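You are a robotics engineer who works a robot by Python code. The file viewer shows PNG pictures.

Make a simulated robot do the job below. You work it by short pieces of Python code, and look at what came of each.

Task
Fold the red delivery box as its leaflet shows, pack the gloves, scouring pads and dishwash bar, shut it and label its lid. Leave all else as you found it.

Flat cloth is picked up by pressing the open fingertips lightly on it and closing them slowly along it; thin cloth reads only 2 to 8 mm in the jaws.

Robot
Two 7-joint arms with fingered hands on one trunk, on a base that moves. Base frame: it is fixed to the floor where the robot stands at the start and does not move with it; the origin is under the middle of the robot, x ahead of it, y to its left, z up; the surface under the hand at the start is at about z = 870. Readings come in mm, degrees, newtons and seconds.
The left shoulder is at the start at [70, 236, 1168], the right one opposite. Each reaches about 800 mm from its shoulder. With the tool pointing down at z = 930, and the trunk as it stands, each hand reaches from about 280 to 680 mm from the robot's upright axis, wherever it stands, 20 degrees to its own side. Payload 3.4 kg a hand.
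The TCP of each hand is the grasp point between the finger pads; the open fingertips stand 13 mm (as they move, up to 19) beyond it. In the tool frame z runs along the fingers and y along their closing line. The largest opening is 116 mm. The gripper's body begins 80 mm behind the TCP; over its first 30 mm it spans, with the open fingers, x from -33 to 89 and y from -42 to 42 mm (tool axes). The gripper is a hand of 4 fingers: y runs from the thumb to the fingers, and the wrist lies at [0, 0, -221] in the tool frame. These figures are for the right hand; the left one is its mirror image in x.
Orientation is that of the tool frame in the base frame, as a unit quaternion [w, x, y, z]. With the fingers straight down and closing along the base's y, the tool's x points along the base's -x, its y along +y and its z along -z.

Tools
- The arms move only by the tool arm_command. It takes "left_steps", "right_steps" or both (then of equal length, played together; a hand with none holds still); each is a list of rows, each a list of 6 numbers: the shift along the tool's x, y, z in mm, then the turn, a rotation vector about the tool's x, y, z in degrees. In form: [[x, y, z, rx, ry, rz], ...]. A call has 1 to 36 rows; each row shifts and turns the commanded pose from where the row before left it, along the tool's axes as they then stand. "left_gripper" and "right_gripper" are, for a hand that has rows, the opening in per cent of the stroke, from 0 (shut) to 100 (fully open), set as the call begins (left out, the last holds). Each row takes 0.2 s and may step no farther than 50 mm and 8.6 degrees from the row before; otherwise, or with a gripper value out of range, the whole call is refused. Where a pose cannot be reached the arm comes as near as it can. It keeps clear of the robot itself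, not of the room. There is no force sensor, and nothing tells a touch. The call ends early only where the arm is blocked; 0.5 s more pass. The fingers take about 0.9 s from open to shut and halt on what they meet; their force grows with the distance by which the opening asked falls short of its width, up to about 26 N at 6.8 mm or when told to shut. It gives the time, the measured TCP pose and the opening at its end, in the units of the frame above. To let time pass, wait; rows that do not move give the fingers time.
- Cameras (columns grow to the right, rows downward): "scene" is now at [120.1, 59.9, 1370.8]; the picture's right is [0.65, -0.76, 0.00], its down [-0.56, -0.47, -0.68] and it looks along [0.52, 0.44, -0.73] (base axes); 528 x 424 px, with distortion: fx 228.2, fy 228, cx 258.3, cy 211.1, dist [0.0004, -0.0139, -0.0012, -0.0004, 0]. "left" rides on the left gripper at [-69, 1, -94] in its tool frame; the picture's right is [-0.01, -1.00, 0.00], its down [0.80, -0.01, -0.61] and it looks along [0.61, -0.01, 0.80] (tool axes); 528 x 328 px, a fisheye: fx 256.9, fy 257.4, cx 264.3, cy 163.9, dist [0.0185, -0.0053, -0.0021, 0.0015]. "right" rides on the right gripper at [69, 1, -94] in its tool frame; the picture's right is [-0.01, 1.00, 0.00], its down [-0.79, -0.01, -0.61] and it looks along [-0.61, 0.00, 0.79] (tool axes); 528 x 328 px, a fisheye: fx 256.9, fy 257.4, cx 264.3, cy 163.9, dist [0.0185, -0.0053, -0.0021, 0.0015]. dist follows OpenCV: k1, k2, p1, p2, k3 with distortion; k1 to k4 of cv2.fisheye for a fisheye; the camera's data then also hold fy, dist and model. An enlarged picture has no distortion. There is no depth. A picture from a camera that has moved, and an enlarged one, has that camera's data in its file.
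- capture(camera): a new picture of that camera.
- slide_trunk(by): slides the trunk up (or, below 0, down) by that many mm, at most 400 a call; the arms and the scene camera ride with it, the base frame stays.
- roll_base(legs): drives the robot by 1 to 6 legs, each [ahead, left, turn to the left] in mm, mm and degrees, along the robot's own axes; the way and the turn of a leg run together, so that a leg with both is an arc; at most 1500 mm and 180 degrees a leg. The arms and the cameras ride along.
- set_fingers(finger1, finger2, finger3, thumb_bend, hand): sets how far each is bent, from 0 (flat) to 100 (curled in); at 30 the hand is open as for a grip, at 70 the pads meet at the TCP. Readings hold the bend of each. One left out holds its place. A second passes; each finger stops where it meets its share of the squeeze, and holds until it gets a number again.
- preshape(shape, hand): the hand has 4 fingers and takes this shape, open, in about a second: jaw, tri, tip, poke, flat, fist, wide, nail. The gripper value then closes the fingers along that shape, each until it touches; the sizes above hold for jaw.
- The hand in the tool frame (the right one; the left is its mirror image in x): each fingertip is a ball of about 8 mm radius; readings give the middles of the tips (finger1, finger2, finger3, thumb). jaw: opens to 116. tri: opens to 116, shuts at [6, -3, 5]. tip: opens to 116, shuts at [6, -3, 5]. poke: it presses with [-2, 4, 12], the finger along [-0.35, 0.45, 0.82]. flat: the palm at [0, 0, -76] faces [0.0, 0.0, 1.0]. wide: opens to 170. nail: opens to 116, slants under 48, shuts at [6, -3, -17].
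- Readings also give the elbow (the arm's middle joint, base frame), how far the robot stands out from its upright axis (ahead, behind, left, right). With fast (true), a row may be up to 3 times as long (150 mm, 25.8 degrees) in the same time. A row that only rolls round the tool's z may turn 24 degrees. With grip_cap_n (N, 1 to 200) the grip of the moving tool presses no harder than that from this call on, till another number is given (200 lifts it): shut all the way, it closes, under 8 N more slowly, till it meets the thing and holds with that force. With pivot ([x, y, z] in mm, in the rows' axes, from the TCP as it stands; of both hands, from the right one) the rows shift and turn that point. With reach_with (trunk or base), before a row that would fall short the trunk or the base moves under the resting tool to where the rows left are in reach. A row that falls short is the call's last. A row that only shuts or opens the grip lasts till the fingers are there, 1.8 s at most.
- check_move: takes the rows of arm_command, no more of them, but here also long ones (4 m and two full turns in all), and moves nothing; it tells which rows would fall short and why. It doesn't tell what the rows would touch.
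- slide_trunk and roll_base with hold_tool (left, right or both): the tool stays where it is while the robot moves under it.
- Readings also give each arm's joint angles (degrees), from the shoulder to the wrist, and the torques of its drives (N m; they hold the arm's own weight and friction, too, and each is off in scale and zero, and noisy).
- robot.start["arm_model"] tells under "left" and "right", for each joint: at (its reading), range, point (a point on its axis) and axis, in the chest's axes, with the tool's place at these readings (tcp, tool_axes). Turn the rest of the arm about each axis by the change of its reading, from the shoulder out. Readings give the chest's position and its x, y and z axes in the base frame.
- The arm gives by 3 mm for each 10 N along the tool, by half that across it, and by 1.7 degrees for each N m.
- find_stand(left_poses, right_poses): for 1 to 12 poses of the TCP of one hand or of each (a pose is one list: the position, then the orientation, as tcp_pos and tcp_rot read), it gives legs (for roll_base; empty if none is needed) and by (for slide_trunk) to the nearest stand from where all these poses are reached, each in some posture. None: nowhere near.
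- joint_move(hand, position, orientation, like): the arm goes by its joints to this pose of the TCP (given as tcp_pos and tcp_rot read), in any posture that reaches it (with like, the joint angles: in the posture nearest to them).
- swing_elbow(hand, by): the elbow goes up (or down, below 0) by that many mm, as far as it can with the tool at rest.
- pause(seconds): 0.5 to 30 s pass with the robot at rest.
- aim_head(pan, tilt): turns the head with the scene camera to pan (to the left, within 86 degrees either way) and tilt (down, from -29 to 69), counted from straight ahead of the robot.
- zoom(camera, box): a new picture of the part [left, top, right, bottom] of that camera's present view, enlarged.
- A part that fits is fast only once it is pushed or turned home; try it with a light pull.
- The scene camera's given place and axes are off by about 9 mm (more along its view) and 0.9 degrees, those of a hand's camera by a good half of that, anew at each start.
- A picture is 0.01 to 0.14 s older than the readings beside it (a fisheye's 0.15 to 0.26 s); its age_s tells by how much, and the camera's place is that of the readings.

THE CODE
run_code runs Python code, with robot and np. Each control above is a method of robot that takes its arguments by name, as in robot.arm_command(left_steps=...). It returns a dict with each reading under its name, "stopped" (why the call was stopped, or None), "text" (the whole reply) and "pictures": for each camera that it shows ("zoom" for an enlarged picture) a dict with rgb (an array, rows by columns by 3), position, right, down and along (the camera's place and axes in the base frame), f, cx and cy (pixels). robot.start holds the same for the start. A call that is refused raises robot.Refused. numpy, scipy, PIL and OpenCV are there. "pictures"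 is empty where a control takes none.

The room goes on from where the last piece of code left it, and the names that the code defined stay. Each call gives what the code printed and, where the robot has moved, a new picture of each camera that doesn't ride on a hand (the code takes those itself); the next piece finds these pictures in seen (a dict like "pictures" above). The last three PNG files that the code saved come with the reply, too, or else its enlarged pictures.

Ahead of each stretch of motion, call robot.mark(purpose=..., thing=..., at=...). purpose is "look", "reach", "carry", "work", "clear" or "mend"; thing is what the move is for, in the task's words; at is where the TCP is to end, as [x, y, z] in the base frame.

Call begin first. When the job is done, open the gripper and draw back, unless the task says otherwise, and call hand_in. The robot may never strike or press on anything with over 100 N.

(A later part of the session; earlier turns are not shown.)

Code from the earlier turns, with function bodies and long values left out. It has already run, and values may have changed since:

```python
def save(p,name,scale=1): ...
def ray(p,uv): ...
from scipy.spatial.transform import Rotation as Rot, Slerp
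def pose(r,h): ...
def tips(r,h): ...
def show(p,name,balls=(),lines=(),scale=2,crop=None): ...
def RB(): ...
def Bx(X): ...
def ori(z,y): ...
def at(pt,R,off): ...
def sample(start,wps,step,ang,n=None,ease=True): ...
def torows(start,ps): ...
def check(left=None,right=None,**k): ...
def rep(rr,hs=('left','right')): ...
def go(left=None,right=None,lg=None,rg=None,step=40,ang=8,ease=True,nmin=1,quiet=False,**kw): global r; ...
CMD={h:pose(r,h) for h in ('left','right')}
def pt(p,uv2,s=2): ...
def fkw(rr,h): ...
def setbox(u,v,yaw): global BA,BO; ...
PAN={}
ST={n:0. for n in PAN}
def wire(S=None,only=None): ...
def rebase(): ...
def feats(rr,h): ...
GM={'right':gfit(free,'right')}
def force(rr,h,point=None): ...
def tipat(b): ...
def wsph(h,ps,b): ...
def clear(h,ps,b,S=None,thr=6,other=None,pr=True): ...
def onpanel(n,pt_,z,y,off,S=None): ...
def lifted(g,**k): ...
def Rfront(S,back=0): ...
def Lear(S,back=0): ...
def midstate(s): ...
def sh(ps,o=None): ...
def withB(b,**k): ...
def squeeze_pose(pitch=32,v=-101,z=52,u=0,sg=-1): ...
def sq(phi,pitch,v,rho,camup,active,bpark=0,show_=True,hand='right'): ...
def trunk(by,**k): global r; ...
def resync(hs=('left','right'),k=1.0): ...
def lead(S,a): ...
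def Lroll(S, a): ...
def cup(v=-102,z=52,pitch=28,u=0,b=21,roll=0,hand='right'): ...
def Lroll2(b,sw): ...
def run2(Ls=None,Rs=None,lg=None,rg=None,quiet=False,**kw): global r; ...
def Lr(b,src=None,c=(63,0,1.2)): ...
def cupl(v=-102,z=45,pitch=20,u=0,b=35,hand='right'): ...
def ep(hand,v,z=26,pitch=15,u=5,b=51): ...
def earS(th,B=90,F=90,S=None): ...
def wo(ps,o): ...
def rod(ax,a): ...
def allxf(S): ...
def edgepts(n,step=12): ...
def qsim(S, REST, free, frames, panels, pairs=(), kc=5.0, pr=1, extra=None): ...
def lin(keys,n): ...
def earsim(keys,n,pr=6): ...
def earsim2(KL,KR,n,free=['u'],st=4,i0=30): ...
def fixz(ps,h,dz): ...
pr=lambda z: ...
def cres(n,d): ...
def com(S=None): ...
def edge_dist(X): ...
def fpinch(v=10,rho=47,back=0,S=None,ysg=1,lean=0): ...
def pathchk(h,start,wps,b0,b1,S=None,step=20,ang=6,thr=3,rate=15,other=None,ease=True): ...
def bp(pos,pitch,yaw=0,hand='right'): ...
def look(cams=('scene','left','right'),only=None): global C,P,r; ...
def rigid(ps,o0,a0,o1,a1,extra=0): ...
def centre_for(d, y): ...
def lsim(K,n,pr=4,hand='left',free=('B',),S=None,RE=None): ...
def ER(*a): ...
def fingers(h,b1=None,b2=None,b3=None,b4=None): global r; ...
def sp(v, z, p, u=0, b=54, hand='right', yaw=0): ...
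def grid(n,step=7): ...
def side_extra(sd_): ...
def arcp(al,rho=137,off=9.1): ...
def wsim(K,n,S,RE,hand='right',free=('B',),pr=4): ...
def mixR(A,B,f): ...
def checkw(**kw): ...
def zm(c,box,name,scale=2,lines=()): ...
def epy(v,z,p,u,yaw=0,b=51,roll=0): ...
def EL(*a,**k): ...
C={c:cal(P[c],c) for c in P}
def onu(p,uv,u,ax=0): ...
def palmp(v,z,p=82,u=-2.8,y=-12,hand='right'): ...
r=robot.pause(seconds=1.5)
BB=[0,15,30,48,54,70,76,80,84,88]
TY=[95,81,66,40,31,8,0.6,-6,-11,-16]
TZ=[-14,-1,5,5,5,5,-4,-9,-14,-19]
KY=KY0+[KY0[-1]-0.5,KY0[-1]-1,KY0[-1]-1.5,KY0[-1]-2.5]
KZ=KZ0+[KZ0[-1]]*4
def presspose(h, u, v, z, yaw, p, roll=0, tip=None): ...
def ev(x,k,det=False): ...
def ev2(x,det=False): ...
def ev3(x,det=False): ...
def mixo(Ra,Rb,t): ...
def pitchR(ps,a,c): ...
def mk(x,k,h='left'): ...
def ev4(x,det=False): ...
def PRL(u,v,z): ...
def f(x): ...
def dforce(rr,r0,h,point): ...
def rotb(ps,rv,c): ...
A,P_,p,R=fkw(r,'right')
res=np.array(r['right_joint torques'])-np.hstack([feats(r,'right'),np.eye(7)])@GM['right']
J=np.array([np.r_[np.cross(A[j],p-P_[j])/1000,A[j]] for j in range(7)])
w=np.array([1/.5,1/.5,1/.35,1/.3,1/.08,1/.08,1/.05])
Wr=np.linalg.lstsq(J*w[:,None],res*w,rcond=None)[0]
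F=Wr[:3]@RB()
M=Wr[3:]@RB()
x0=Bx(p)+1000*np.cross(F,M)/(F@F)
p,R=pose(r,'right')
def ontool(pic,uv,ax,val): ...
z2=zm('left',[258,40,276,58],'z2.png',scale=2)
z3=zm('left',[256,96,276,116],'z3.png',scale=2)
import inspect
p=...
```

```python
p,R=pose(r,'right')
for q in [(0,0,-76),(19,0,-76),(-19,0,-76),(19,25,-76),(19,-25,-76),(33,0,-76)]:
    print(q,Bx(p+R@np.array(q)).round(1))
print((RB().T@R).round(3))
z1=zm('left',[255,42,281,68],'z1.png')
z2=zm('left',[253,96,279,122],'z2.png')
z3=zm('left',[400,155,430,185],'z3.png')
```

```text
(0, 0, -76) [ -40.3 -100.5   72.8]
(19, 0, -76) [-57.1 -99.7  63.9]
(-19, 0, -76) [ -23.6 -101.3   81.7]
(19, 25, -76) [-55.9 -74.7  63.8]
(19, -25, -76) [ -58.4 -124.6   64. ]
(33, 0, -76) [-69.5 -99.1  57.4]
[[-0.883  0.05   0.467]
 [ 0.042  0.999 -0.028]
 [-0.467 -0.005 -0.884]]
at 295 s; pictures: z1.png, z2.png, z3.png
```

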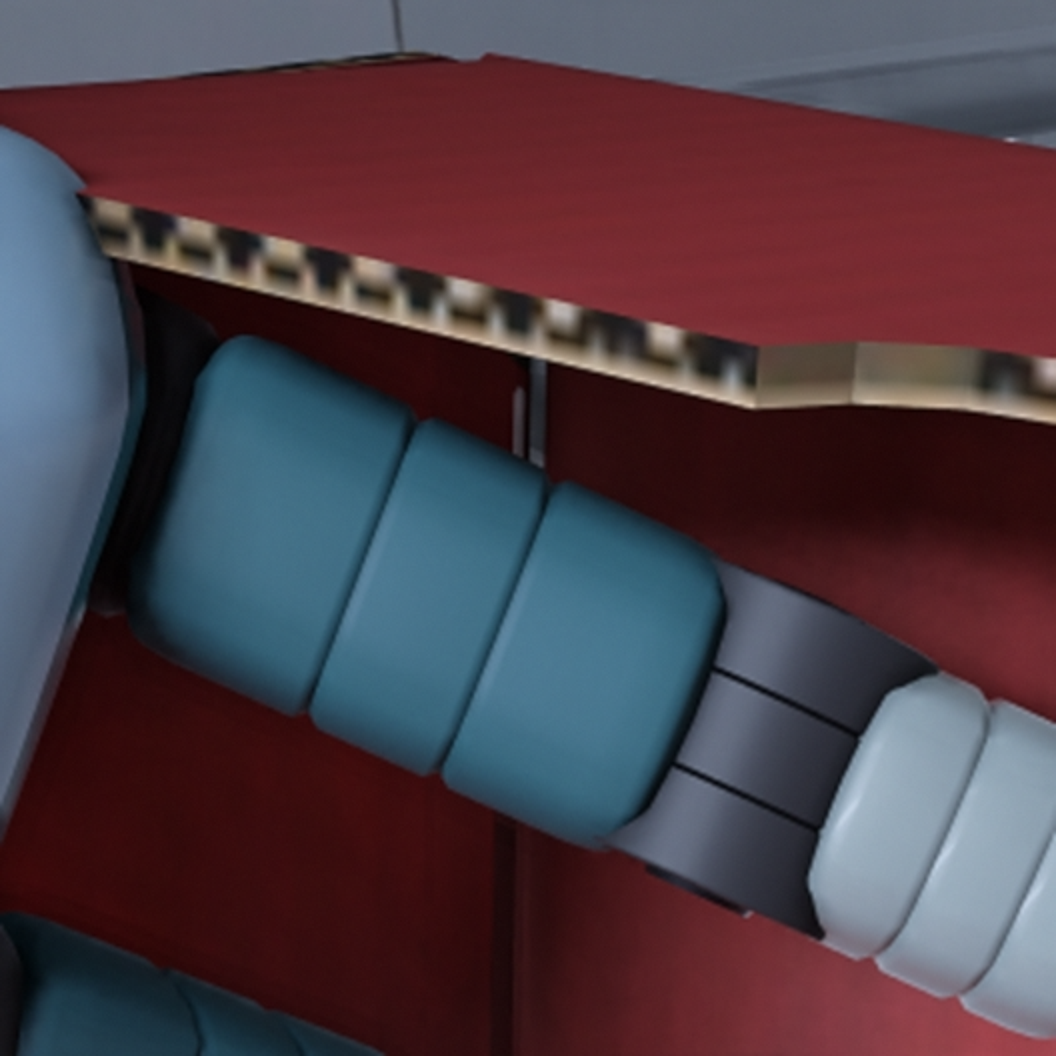

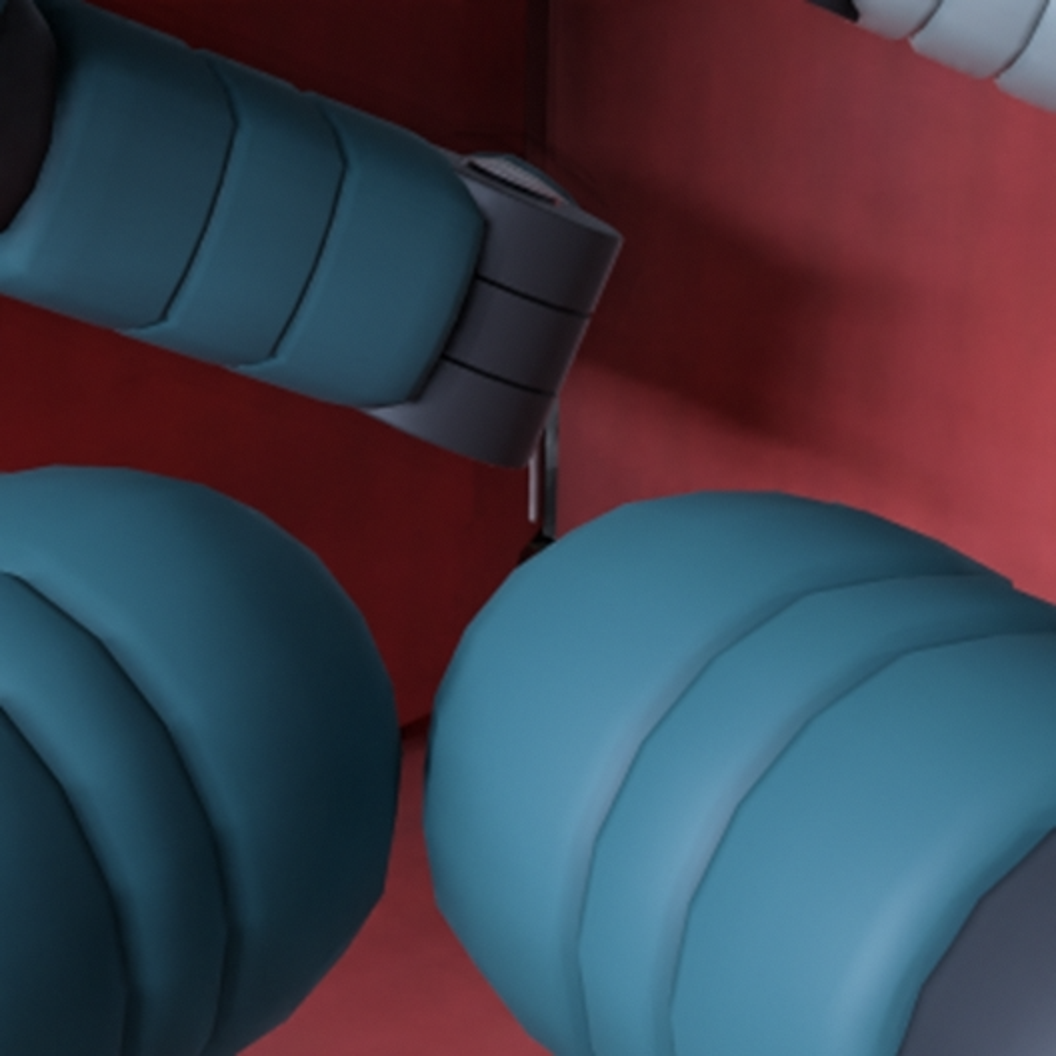

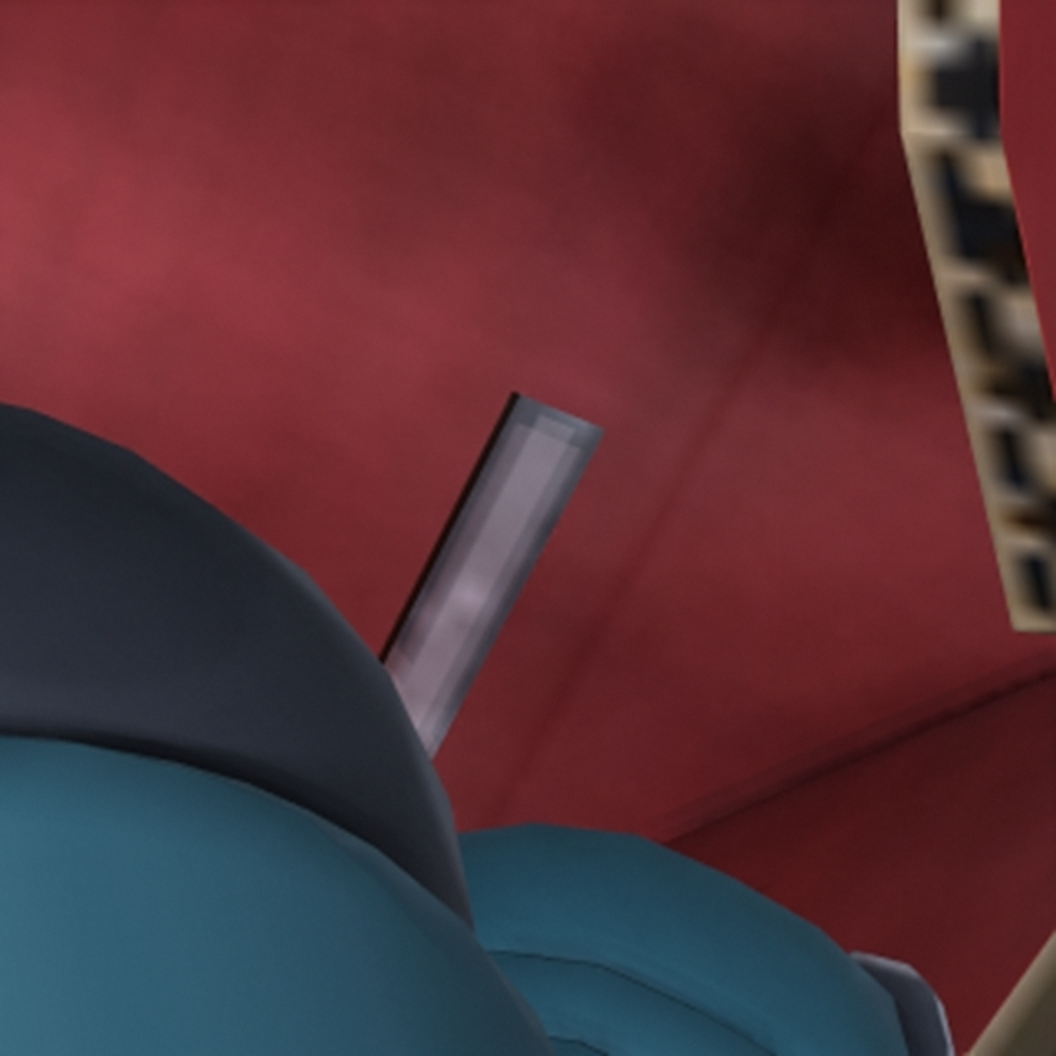

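```python
print(z1['f'],z1['rgb'].shape)
from scipy.ndimage import map_coordinates
def prof(z,row,c0,c1):
    im=z['rgb'].astype(float); out=[]
    for c in np.arange(c0,c1):
        X=onu(z,(c*2+.5,row*2+.5),2.3,2)
        out.append((c,X[1].round(1),im[row-3:row+4,c].mean(0).round(0).tolist()))
    return out
for o in prof(z1,210,250,278): print(o)
for o in prof(z2,245,260,284): print(o)
for q in [(518,395),(603,430)]: print(onu(z3,q,2.3,2))
print(Bx(z1['position']))
```

```text
1969.7 (528, 528, 3)
(np.int64(250), np.float64(-103.0), [36.0, 6.0, 7.0])
(np.int64(251), np.float64(-102.8), [36.0, 7.0, 8.0])
(np.int64(252), np.float64(-102.6), [37.0, 8.0, 8.0])
(np.int64(253), np.float64(-102.3), [35.0, 6.0, 7.0])
(np.int64(254), np.float64(-102.1), [33.0, 4.0, 5.0])
(np.int64(255), np.float64(-101.9), [31.0, 5.0, 7.0])
(np.int64(256), np.float64(-101.6), [48.0, 28.0, 32.0])
(np.int64(257), np.float64(-101.4), [65.0, 52.0, 58.0])
(np.int64(258), np.float64(-101.2), [68.0, 59.0, 66.0])
(np.int64(259), np.float64(-101.0), [64.0, 57.0, 63.0])
(np.int64(260), np.float64(-100.7), [58.0, 50.0, 55.0])
(np.int64(261), np.float64(-100.5), [41.0, 33.0, 37.0])
(np.int64(262), np.float64(-100.3), [23.0, 14.0, 16.0])
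(np.int64(263), np.float64(-100.1), [11.0, 2.0, 4.0])
(np.int64(264), np.float64(-99.8), [18.0, 12.0, 14.0])
(np.int64(265), np.float64(-99.6), [33.0, 31.0, 35.0])
(np.int64(266), np.float64(-99.4), [40.0, 41.0, 45.0])
(np.int64(267), np.float64(-99.2), [41.0, 42.0, 48.0])
(np.int64(268), np.float64(-98.9), [39.0, 41.0, 47.0])
(np.int64(269), np.float64(-98.7), [38.0, 40.0, 46.0])
(np.int64(270), np.float64(-98.5), [39.0, 39.0, 44.0])
(np.int64(271), np.float64(-98.3), [37.0, 34.0, 39.0])
(np.int64(272), np.float64(-98.0), [32.0, 24.0, 28.0])
(np.int64(273), np.float64(-97.8), [24.0, 11.0, 13.0])
(np.int64(274), np.float64(-97.6), [23.0, 4.0, 5.0])
(np.int64(275), np.float64(-97.4), [29.0, 7.0, 8.0])
(np.int64(276), np.float64(-97.1), [32.0, 9.0, 10.0])
(np.int64(277), np.float64(-96.9), [34.0, 9.0, 11.0])
(np.int64(260), np.float64(-101.0), [61.0, 13.0, 15.0])
(np.int64(261), np.float64(-100.7), [60.0, 13.0, 15.0])
(np.int64(262), np.float64(-100.5), [56.0, 11.0, 14.0])
(np.int64(263), np.float64(-100.2), [51.0, 13.0, 17.0])
(np.int64(264), np.float64(-99.9), [78.0, 50.0, 57.0])
(np.int64(265), np.float64(-99.7), [114.0, 95.0, 104.0])
(np.int64(266), np.float64(-99.4), [117.0, 102.0, 113.0])
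(np.int64(267), np.float64(-99.1), [94.0, 79.0, 88.0])
(np.int64(268), np.float64(-98.9), [67.0, 49.0, 56.0])
(np.int64(269), np.float64(-98.6), [44.0, 23.0, 27.0])
(np.int64(270), np.float64(-98.3), [33.0, 11.0, 14.0])
(np.int64(271), np.float64(-98.1), [25.0, 9.0, 12.0])
(np.int64(272), np.float64(-97.8), [26.0, 17.0, 20.0])
(np.int64(273), np.float64(-97.6), [30.0, 28.0, 31.0])
(np.int64(274), np.float64(-97.3), [31.0, 31.0, 35.0])
(np.int64(275), np.float64(-97.0), [29.0, 29.0, 34.0])
(np.int64(276), np.float64(-96.8), [29.0, 26.0, 31.0])
(np.int64(277), np.float64(-96.5), [42.0, 28.0, 33.0])
(np.int64(278), np.float64(-96.2), [62.0, 33.0, 38.0])
(np.int64(279), np.float64(-96.0), [78.0, 37.0, 42.0])
(np.int64(280), np.float64(-95.7), [88.0, 38.0, 44.0])
(np.int64(281), np.float64(-95.5), [92.0, 38.0, 44.0])
(np.int64(282), np.float64(-95.2), [93.0, 37.0, 44.0])
(np.int64(283), np.float64(-95.0), [95.0, 39.0, 45.0])
[ 14.67719656 110.64852868   2.3       ]
[ 14.45403015 114.98263006   2.3       ]
[-116.05179905  139.66200729  224.65001932]
at 295 s; pictures: none, as the robot has not moved
```

```python
show(C['right'],'right.png',balls=tips(r,'right'))
show(C['left'],'left.png',balls=tips(r,'right'),lines=wire(only=['base','F','oR','iR']))
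print(Bx(C['right']['position']),BB,TY,TZ,KY,KZ)
```

```text
[-104.12626331  -97.8657418    58.56273935] [0, 15, 30, 48, 54, 70, 76, 80, 84, 88] [95, 81, 66, 40, 31, 8, 0.6, -6, -11, -16] [-14, -1, 5, 5, 5, 5, -4, -9, -14, -19] [63, 58, 54, 53, 49.4, 35.5, 35.0, 34.5, 34.0, 33.0] [-50, -48, -46, -43, -43, -39, -39, -39, -39, -39]
at 295 s; pictures: right.png, left.png
```

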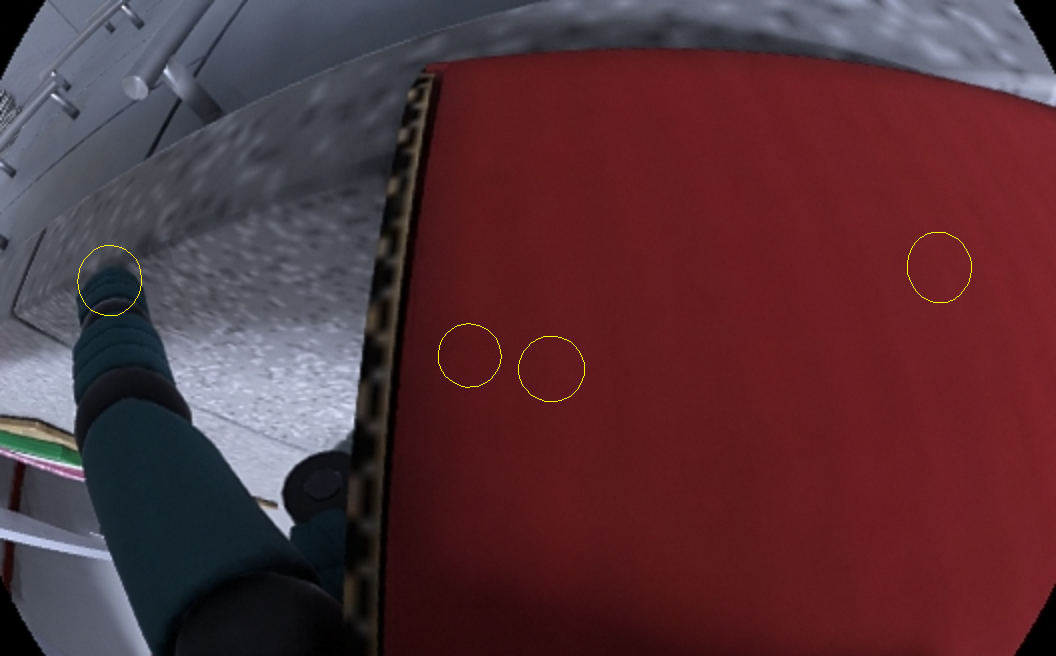

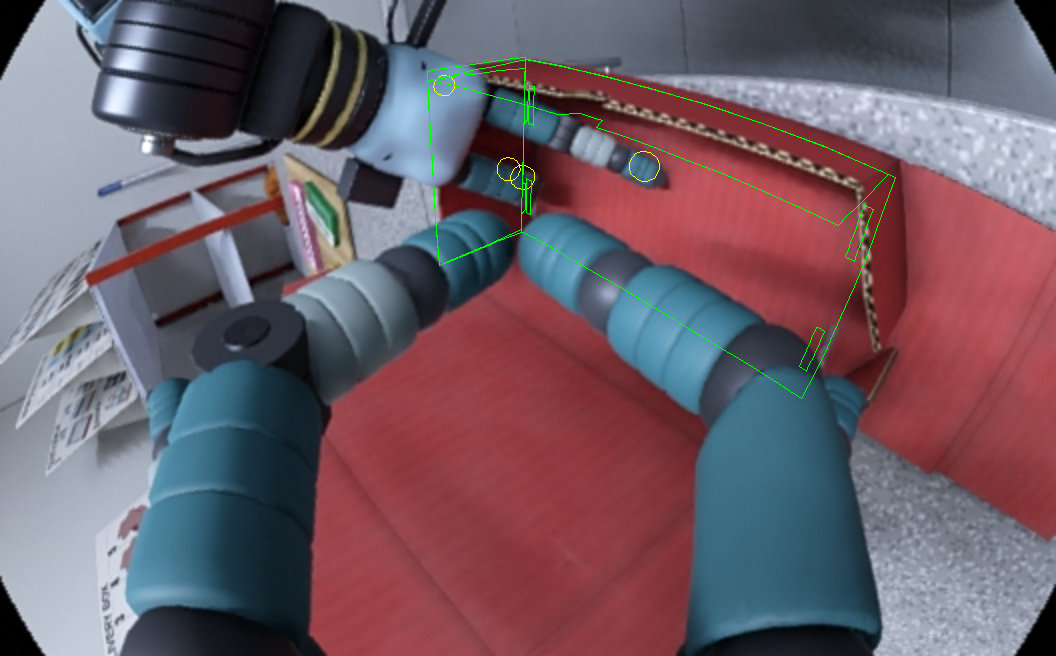

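```python
pr=C['right']
for q in [(423,78),(400,200),(380,330),(368,500),(362,640)]: print(onu(pr,q,-64,0).round(1))
for q in [(432,64),(700,50),(900,68),(1040,102)]: print('Fbottom',onu(pr,q,0.5,2).round(1))
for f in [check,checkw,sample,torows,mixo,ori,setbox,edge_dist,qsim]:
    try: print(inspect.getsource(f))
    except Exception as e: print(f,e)
print(r['right_fingertips'],r['left_fingertips'])
print(r['text'])
```

```text
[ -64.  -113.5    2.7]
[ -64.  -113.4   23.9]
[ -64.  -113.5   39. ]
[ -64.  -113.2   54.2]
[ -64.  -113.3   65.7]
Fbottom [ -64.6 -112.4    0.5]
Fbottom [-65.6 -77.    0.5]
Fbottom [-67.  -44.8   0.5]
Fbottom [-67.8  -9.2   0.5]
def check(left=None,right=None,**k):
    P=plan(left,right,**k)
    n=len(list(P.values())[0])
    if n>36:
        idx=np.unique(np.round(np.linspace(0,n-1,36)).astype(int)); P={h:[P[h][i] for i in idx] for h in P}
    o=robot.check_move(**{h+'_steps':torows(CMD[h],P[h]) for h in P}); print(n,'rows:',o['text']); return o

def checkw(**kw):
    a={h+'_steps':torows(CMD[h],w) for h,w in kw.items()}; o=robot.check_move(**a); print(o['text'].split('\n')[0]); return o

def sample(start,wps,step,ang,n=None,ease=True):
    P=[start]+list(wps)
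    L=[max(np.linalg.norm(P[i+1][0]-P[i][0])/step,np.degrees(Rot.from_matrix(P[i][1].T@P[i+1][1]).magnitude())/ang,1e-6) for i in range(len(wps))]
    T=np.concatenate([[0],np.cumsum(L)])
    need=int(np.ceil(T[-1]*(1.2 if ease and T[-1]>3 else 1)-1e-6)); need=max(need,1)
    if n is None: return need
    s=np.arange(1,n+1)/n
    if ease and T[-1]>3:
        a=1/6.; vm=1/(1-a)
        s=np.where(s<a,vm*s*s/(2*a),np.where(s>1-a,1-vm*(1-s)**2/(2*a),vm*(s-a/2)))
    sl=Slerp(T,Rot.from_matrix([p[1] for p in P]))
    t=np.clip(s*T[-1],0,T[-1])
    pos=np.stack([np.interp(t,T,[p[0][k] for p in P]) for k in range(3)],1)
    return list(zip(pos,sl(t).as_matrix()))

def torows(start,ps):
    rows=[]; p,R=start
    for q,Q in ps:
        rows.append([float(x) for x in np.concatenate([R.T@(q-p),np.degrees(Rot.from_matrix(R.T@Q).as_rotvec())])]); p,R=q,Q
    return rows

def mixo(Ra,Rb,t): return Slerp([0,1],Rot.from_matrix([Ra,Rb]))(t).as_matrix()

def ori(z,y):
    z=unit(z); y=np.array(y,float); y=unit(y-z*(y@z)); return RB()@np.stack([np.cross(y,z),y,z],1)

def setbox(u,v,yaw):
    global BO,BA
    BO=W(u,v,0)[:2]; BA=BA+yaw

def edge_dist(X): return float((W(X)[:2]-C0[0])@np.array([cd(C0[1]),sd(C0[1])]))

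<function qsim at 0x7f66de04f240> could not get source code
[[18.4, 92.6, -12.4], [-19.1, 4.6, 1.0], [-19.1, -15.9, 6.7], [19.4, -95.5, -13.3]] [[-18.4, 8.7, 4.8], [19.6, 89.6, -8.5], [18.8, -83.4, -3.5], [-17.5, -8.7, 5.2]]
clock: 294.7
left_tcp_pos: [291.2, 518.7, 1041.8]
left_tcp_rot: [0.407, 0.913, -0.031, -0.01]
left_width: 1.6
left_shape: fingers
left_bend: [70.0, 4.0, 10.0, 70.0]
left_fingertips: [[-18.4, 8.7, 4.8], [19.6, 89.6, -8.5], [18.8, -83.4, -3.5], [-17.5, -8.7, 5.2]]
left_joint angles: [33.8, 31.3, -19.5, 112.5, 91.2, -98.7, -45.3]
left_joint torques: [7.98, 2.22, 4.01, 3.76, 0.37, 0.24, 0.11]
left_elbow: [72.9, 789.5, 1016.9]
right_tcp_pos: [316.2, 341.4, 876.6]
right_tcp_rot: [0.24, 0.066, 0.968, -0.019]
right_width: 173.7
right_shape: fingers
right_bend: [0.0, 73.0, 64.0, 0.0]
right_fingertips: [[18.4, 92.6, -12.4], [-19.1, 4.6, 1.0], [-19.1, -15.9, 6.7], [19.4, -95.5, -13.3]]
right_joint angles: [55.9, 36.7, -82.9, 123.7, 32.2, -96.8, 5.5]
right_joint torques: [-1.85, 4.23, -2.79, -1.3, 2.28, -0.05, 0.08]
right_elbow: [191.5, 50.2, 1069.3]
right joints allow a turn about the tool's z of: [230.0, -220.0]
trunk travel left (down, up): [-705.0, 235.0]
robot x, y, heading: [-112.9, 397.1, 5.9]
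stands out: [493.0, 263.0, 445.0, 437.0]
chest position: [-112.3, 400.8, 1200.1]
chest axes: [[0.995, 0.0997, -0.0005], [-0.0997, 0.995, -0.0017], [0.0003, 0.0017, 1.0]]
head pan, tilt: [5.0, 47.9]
at 295 s; pictures: none, as the robot has not moved
```

```python
ST.update(u=-3.95,v=-0.45,yaw=1.8,F=86.); rebase()
rep(r)
def tp(u,z,tau,pt_,v=110.,hand='right'):
    # hand straddles a side wall, tipped tau toward the robot; tool point pt_ at (u, -+v, z)
    R=sp(100,50,90,0,54,hand)[1]; R=Rot.from_rotvec(RB()@np.radians([0,-tau,0])).as_matrix()@R
    return at([u,(-v if hand=='right' else v),z],R,pt_)
def lp(u,v,z,p,hand='left',tau=0):
    R=sp(100,50,p,0,54,hand)[1]; R=Rot.from_rotvec(RB()@np.radians([0,-tau,0])).as_matrix()@R
    return at([u,v,z],R,[0,-8,5])
rear=(-19,-5.6,3.8); front=(19,-5.6,0.)
p,R=pose(r,'right'); print('rear now',Bx(p+R@np.array(rear)).round(1),'cmd',Bx(CMD['right'][0]+CMD['right'][1]@np.array(rear)).round(1))
R1=tp(14,45,33,rear); print('front at',Bx(R1[0]+R1[1]@np.array(front)).round(1))
R2=tp(-19,58,52,front); R3=tp(-19,45,20,front)
Lp=lp(2,8,10.3,72)
print(Bx(Lp[0]),(RB().T@Lp[1]).round(2),(RB().T@CMD['left'][1]).round(2))
clear('left',Lp,[70]*4,other=('right',pose(r,'right'),[0,73,64,0]),thr=15)
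for q,b in ((R1,[0,73,64,0]),(R1,[73,73,64,64]),(R2,[73,55,30,64]),(R2,[73,88,30,64]),(R3,[73,88,30,64])):
    clear('right',q,b,other=('left',Lp,[70]*4),thr=10)
check(left=[lp(2,12,50,68),Lp]); check(right=[R1,R2,R3])
```

```text
box [326.  443.1] -3.2 counter edge u at v=-230,0,230: [-26.9, -69.9, -113.0]
left tcp [-39.   73.6 170.8] err [-5.4  1.  -1.2] [-0.  -0.4  0.4] w 1.6 bend [70.0, 4.0, 10.0, 70.0] 
   tips [[-57.5, 64.3, 173.9], [-20.4, 19.8, 243.2], [-19.3, 131.8, 111.3], [-56.4, 75.7, 160.7]] 
   q [33.8, 31.3, -19.5, 112.5, 91.2, -98.7, -45.3] tau [7.98, 2.22, 4.01, 3.76, 0.37, 0.24, 0.11]
right tcp [  -4.1 -102.1    5.6] err [-2.4  1.3  9. ] [-1.1  1.7 -0.1] w 173.7 bend [0.0, 73.0, 64.0, 0.0] 
   tips [[-18.6, -8.0, 7.5], [13.5, -98.9, 13.6], [14.5, -119.5, 8.7], [-35.2, -195.3, 8.8]] 
   q [55.9, 36.7, -82.9, 123.7, 32.2, -96.8, 5.5] tau [-1.85, 4.23, -2.79, -1.3, 2.28, -0.05, 0.08]
rear now [  13.9 -109.1   11.2] cmd [  16.2 -110.5    2.5]
front at [ -19.9 -110.    27.5]
[ 2.          1.93663284 17.52741854] [[ 1.   -0.    0.  ]
 [-0.   -0.95 -0.31]
 [ 0.    0.31 -0.95]] [[ 1.   -0.01 -0.01]
 [-0.02 -0.67 -0.74]
 [-0.    0.74 -0.67]]
left {'tip1/base': 4.9, 'fin1/base': 11.5, 'tip2/base': 4.9, 'fin2/base': 11.5, 'tip3/base': -0.0, 'fin3/base': 4.1, 'tip4/base': -0.0, 'fin4/base': 4.1, 'block/lid': 8.2, 'wrist/lid': 15.0, 'wrist/tuck': 8.9, 'tip1/counter': 7.2, 'fin1/counter': 13.8, 'tip2/counter': 7.2, 'fin2/counter': 13.8, 'tip3/counter': 2.3, 'fin3/counter': 6.4, 'tip4/counter': 2.3, 'fin4/counter': 6.4, 'tip1/otherhand': -10.5, 'fin1/otherhand': -7.4, 'tip4/otherhand': -2.2, 'fin4/otherhand': 3.8}
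right {'fin1/F': 7.9, 'prox1/F': 3.6, 'tip2/eBR': 0.8, 'fin2/eBR': 4.5, 'tip3/eBR': 1.9, 'fin3/eBR': 4.6, 'tip2/oR': 3.5, 'fin2/oR': 7.1, 'tip3/oR': -0.8, 'fin3/oR': 1.9, 'tip2/iR': -2.0, 'fin2/iR': 1.6, 'tip3/iR': 4.7, 'fin3/iR': 7.4, 'tip1/otherhand': -6.5, 'fin1/otherhand': -5.7}
right {'prox1/F': 3.4, 'tip1/eFR': 0.8, 'fin1/eFR': 4.5, 'tip4/eFR': 1.9, 'fin4/eFR': 4.6, 'tip2/eBR': 0.8, 'fin2/eBR': 4.5, 'tip3/eBR': 1.9, 'fin3/eBR': 4.6, 'tip1/oR': 3.6, 'fin1/oR': 7.3, 'tip2/oR': 3.5, 'fin2/oR': 7.1, 'tip3/oR': -0.8, 'fin3/oR': 1.9, 'tip4/oR': -0.9, 'fin4/oR': 1.8, 'tip1/iR': -1.9, 'fin1/iR': 1.8, 'tip2/iR': -2.0, 'fin2/iR': 1.6, 'tip3/iR': 4.7, 'fin3/iR': 7.4, 'tip4/iR': 4.6, 'fin4/iR': 7.3}
right {'fin1/F': 7.8, 'prox1/F': 6.3, 'tip1/eFR': 0.8, 'fin1/eFR': 4.5, 'tip4/eFR': 1.9, 'fin4/eFR': 4.6, 'tip1/oR': 3.4, 'fin1/oR': 7.1, 'tip4/oR': -0.7, 'fin4/oR': 2.0, 'fin1/sR': 9.5, 'fin4/sR': 8.3, 'tip1/iR': -2.1, 'fin1/iR': 1.6, 'tip4/iR': 4.8, 'fin4/iR': 7.5}
right {'fin1/F': 7.8, 'prox1/F': 6.3, 'tip1/eFR': 0.8, 'fin1/eFR': 4.5, 'tip4/eFR': 1.9, 'fin4/eFR': 4.6, 'tip1/oR': 3.4, 'fin1/oR': 7.1, 'tip4/oR': -0.7, 'fin4/oR': 2.0, 'fin1/sR': 9.5, 'fin4/sR': 8.3, 'tip1/iR': -2.1, 'fin1/iR': 1.6, 'tip4/iR': 4.8, 'fin4/iR': 7.5}
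right {'tip1/eFR': 0.8, 'fin1/eFR': 4.5, 'tip4/eFR': 1.9, 'fin4/eFR': 4.6, 'tip2/eBR': 8.7, 'fin2/eBR': 7.7, 'tip1/oR': 3.5, 'fin1/oR': 7.2, 'tip2/oR': -0.9, 'fin2/oR': -5.0, 'tip4/oR': -0.8, 'fin4/oR': 1.9, 'tip2/sR': -0.9, 'fin2/sR': -6.2, 'tip1/iR': -2.0, 'fin1/iR': 1.6, 'tip2/iR': 4.3, 'fin2/iR': -6.2, 'tip4/iR': 4.7, 'fin4/iR': 7.4}
6 rows: every row is in reach
left fingertips at the last pose, as now bent (base frame): [[306.0, 437.0, 886.0], [341.0, 363.0, 924.0], [348.0, 524.0, 865.0], [308.0, 452.0, 881.0]]
9 rows: every row is in reach
right fingertips at the last pose, as now bent (base frame): [[302.0, 432.0, 924.0], [338.0, 341.0, 926.0], [338.0, 321.0, 922.0], [291.0, 244.0, 929.0]]
at 295 s; pictures: scene
```

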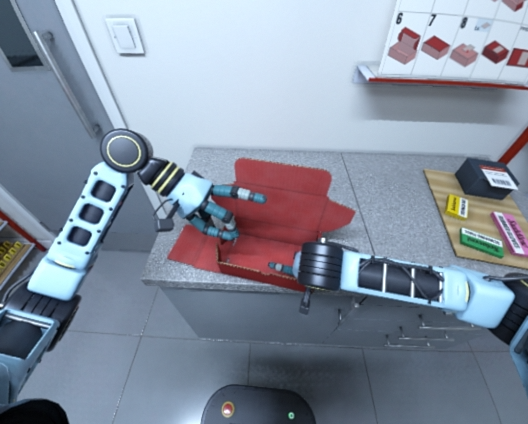

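```python
Lp=lp(3,28,10.3,72)
Lw=[lp(0,32,70,66),Lp]
pathchk('left',CMD['left'],Lw,[70,4,10,70],[70]*4,other=('right',pose(r,'right'),[0,73,64,0]),thr=5)
robot.mark(purpose='reach',thing='floor of the red box (hold it down)',at=[float(x) for x in Lp[0]])
r0L=r
go(left=[lp(0,32,70,66),wo(Lp,[0,0,1.5])],lg=0,step=35)
print(force(r,'right',(0,0,-76)))
look(('scene','left'),only=())
```

```text
left 11 rows {'tip3/base': (-0.0, 11.0), 'tip4/base': (-0.0, 11.0), 'tip3/counter': (2.3, 11.0), 'tip4/counter': (2.3, 11.0), 'tip1/otherhand': (3.8, 11.0), 'tip1/base': (4.9, 11.0), 'tip2/base': (4.9, 11.0), 'fin3/base': (4.1, 11.0), 'fin4/base': (4.1, 11.0)}
t 296.5 rows 6
left tcp [-2.3 22.5 27.5] err [-5.3  0.6  8.5] [ 2.3 -1.3  0.6] w 38.5 bend [70.0, 27.0, 20.0, 70.0] 
   tips [[-21.3, 13.6, 23.1], [16.9, -45.0, 43.7], [16.3, 95.8, 8.1], [-20.7, 27.4, 21.0]] 
   q [44.3, 20.3, -51.0, 99.0, 58.1, -97.8, -40.4] tau [3.36, 4.28, -0.19, -1.46, -0.42, -0.13, -0.06]
[ -9.1  -8.8 -27. ]
at 297 s; pictures: scene, scene.png, left.png
```

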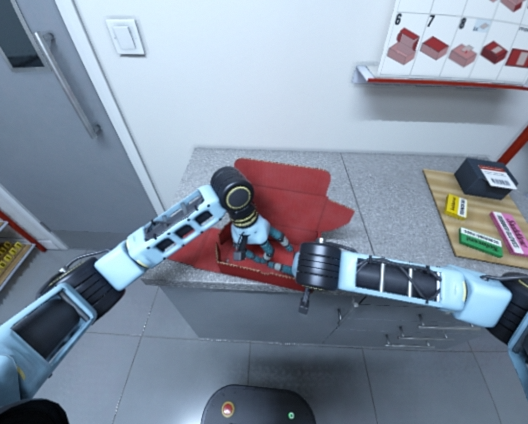

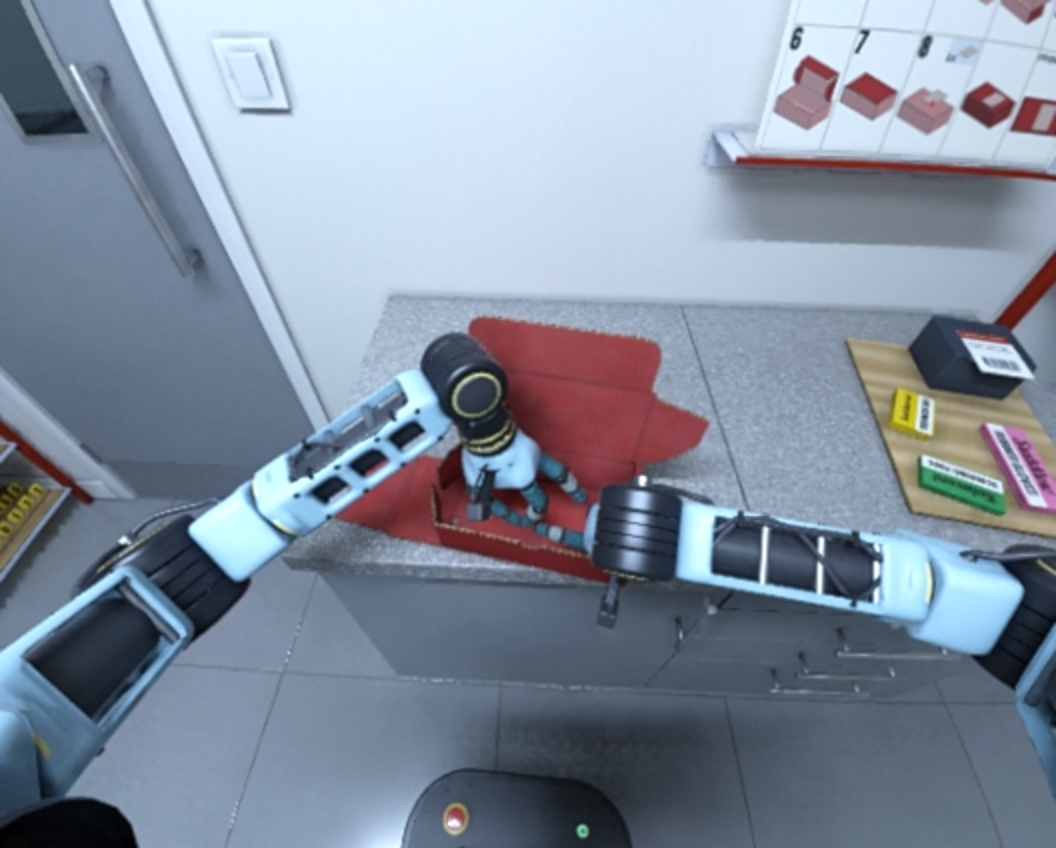

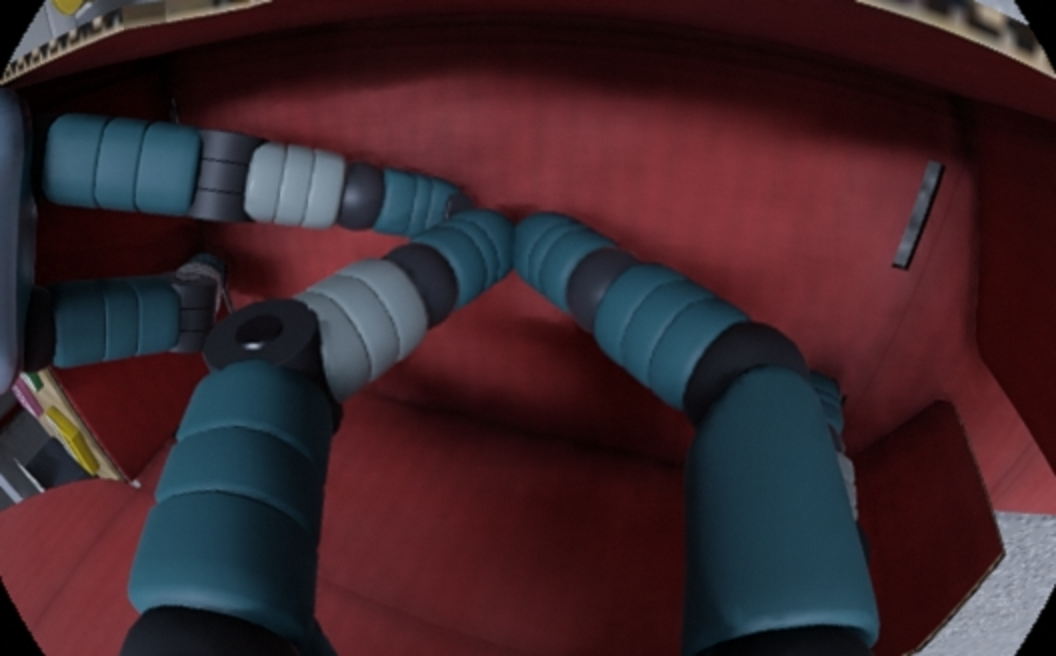

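```python
robot.mark(purpose='mend',thing='floor of the red box (hold it down)',at=[float(x) for x in Lp[0]])
go(left=wo(Lp,[0,0,13]),quiet=True)
fingers('left',71,71,71,71)
r0L=r
go(left=wo(lp(6,27,10.3,72),[0,0,-7]))
print('left F',dforce(r,r0L,'left',(0,-8,13)),'right',force(r,'right',(0,0,-76)))
```

```text
t 299.8 None
left tcp [ 1.1 22.2 32.1] err [-1.9  0.3  1.6] [ 0.5 -0.6  0.6] w 0.0 bend [70.0, 70.0, 21.0, 70.0] 
   tips [[-17.2, 14.5, 31.0], [20.3, 13.4, 30.9], [19.5, 92.8, 9.2], [-17.0, 27.0, 25.1]] 
   q [44.2, 20.5, -49.8, 99.0, 59.6, -97.7, -40.9] tau [8.0, -1.43, 3.59, 4.2, 0.3, 0.28, -0.01]
t 300.6 rows 1
left tcp [ 1.8 19.6 25.2] err [-4.2 -1.4 14.7] [ 4.1 -1.8  1.3] w 0.0 bend [70.0, 71.0, 20.0, 70.0] 
   tips [[-16.4, 11.7, 23.2], [21.2, 13.6, 22.9], [19.5, 94.0, 8.5], [-16.2, 24.6, 18.1]] 
   q [45.1, 19.2, -52.3, 97.8, 56.3, -98.0, -39.4] tau [0.4, 9.14, -2.53, -6.69, -1.19, 0.03, -0.31]
left F [  6.7   0.4 -33. ] right [-13.5 -11.8 -25.8]
at 301 s; pictures: scene
```

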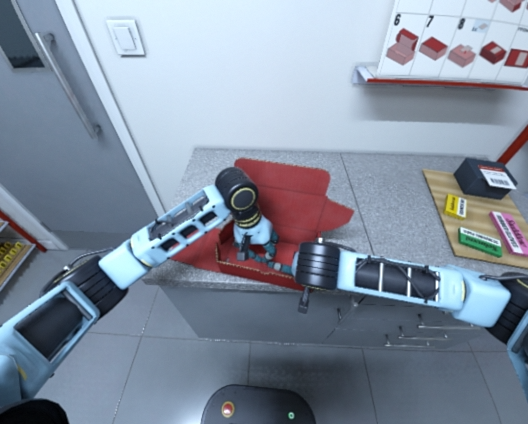

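```python
Lp=lp(6,27,10.3,72)
go(left=wo(Lp,[0,0,21]),quiet=True)
fingers('left',None,None,71,None)
print('right',force(r,'right',(0,0,-76))); rep(r,['right'])
```

```text
t 302.8 None
left tcp [ 3.7 20.5 38.2] err [-2.3 -0.5 -0.3] [-0.1 -0.6  0.4] w 0.0 bend [70.0, 71.0, 64.0, 70.0] 
   tips [[-14.6, 12.8, 37.2], [23.0, 14.0, 35.9], [22.7, 33.7, 27.8], [-14.3, 25.3, 31.2]] 
   q [44.9, 20.1, -49.3, 98.6, 60.5, -98.3, -40.9] tau [8.61, -0.83, 4.17, 4.62, 0.1, 0.12, 0.05]
right [ -3.9  -3.4 -26.7]
right tcp [  -2.4 -102.6    4.8] err [-0.7  0.8  8.2] [-1.4  1.5 -0.3] w 177.0 bend [0.0, 72.0, 65.0, 0.0] 
   tips [[-18.7, -5.2, 8.5], [15.6, -99.0, 12.7], [15.1, -119.9, 9.0], [-34.3, -195.2, 9.8]] 
   q [55.9, 36.4, -83.4, 123.7, 31.5, -97.3, 5.8] tau [-0.14, 4.03, -1.63, -1.27, 1.92, -0.24, 0.11]
at 303 s; pictures: scene
```

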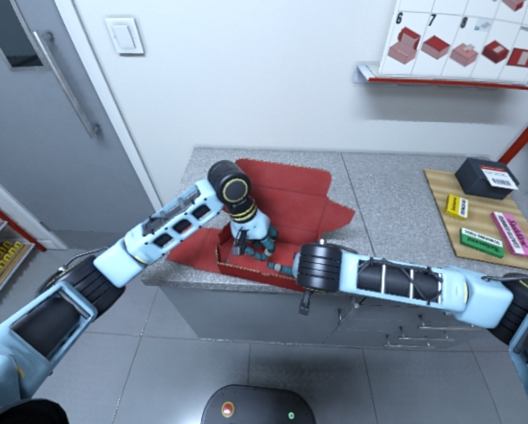

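```python
look(only=['base','F','B','oR','iR','oL','iL','lid'])
rep(r)
```

```text
left tcp [ 3.7 20.5 38.2] err [-2.3 -0.5 -0.3] [-0.1 -0.6  0.4] w 0.0 bend [70.0, 71.0, 64.0, 70.0] 
   tips [[-14.6, 12.8, 37.2], [23.0, 14.0, 35.9], [22.7, 33.7, 27.8], [-14.3, 25.3, 31.2]] 
   q [44.9, 20.1, -49.3, 98.6, 60.5, -98.3, -40.9] tau [8.61, -0.83, 4.17, 4.62, 0.1, 0.12, 0.05]
right tcp [  -2.4 -102.6    4.8] err [-0.7  0.8  8.2] [-1.4  1.5 -0.3] w 177.0 bend [0.0, 72.0, 65.0, 0.0] 
   tips [[-18.7, -5.2, 8.5], [15.6, -99.0, 12.7], [15.1, -119.9, 9.0], [-34.3, -195.2, 9.8]] 
   q [55.9, 36.4, -83.4, 123.7, 31.5, -97.3, 5.8] tau [-0.14, 4.03, -1.63, -1.27, 1.92, -0.24, 0.11]
at 303 s; pictures: scene.png, left.png, right.png
```

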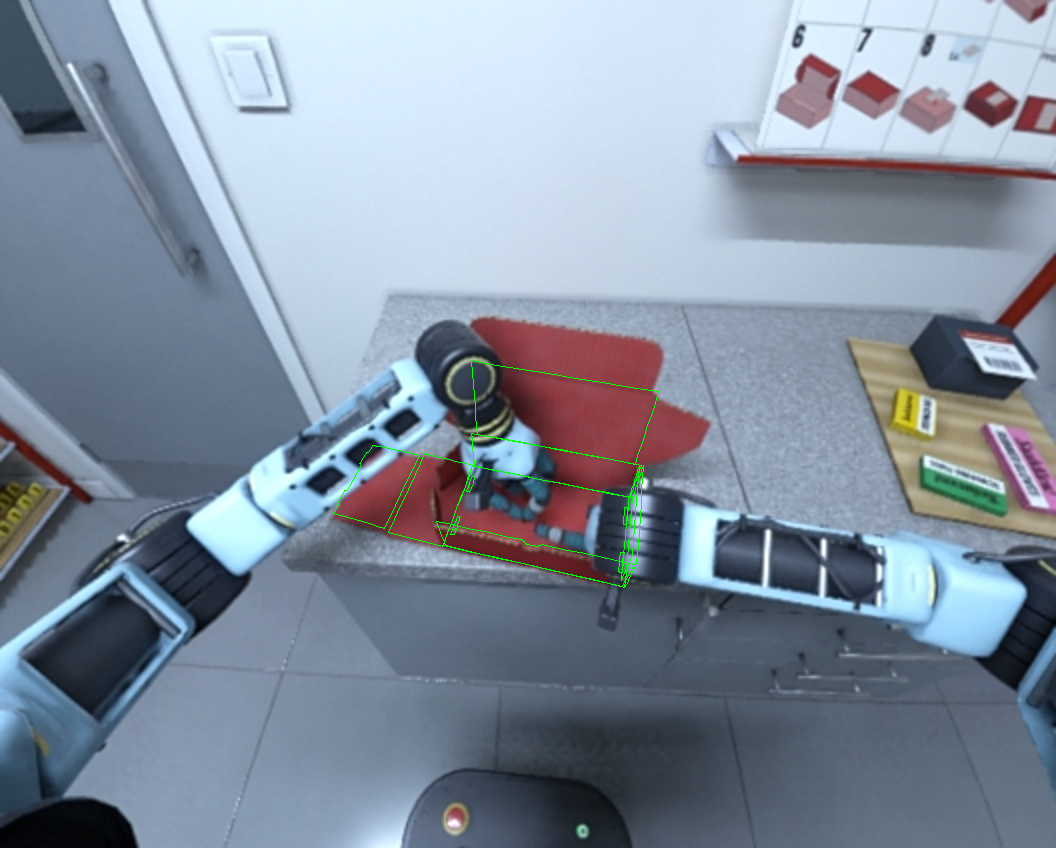

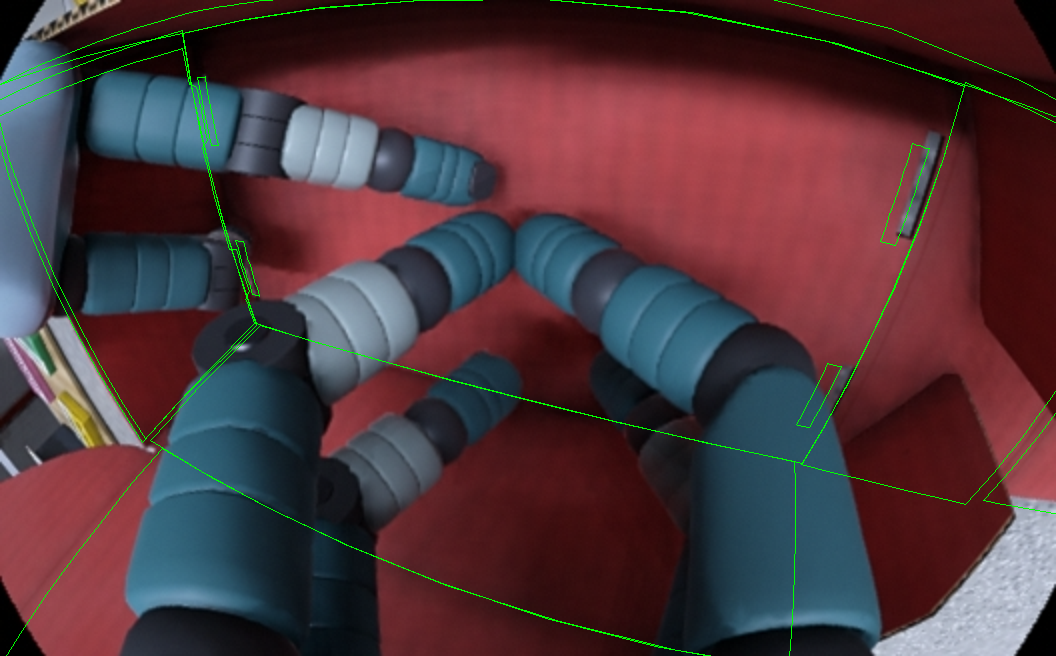

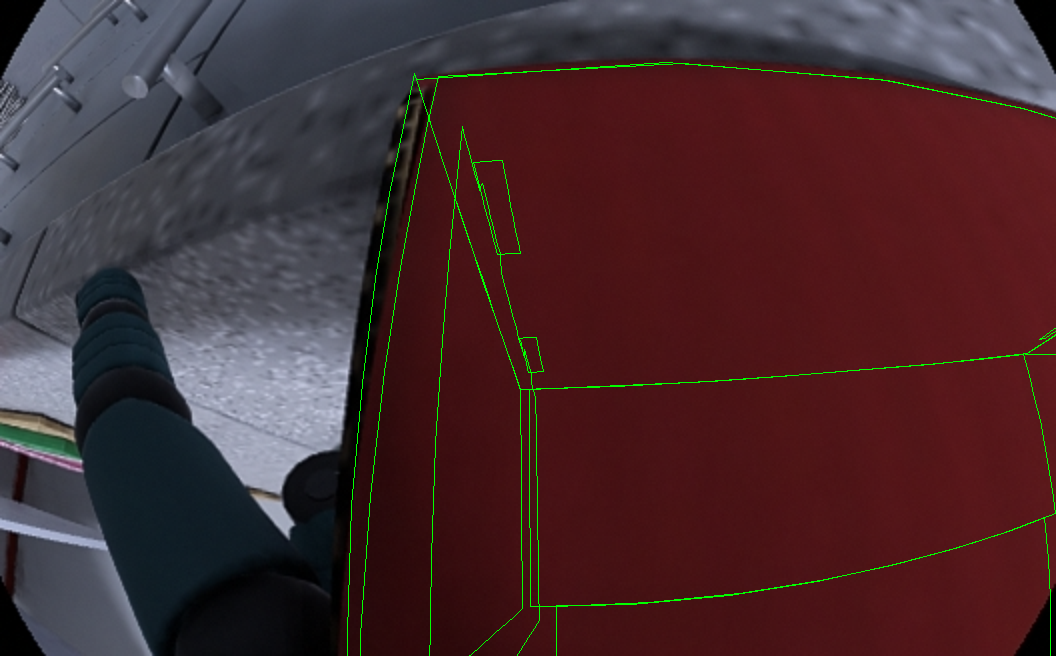

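```python
robot.mark(purpose='work',thing='floor of the red box (hold it down)',at=[float(x) for x in Lp[0]])
r0L=r
go(left=[wo(Lp,[0,0,2]),wo(Lp,[0,0,-8])],right=wo(CMD['right'],[0,0,7]),step=12)
print('left F',dforce(r,r0L,'left',(0,-8,13)),'right',force(r,'right',(0,0,-76)))
look(('left','right'),only=['base','F'])
```

```text
t 304.1 rows 3
left tcp [ 4.2 22.5 14.8] err [-1.8  1.6  5.3] [-0.1 -0.6  0.4] w 0.0 bend [70.0, 70.0, 72.0, 73.0] 
   tips [[-14.4, 13.2, 13.0], [23.3, 14.4, 13.9], [23.3, 26.6, 11.1], [-14.1, 25.9, 10.2]] 
   q [43.1, 20.5, -50.4, 97.0, 58.9, -95.3, -42.7] tau [4.13, 0.59, -0.56, 2.11, -0.02, -0.1, -0.02]
right tcp [  -2.5 -102.6    5.4] err [-0.8  0.8  1.8] [-1.5  1.1 -0.1] w 176.3 bend [0.0, 73.0, 64.0, 0.0] 
   tips [[-19.2, -5.3, 8.9], [14.6, -99.7, 12.9], [15.1, -119.8, 9.7], [-34.0, -195.3, 10.3]] 
   q [55.9, 36.5, -83.4, 123.9, 31.4, -97.4, 5.8] tau [5.79, 2.68, 3.32, 0.98, 0.25, -0.53, 0.11]
left F [ -0.1  -2.8 -14. ] right [-1.4 -4.  -8.6]
at 304 s; pictures: scene, left.png, right.png
```

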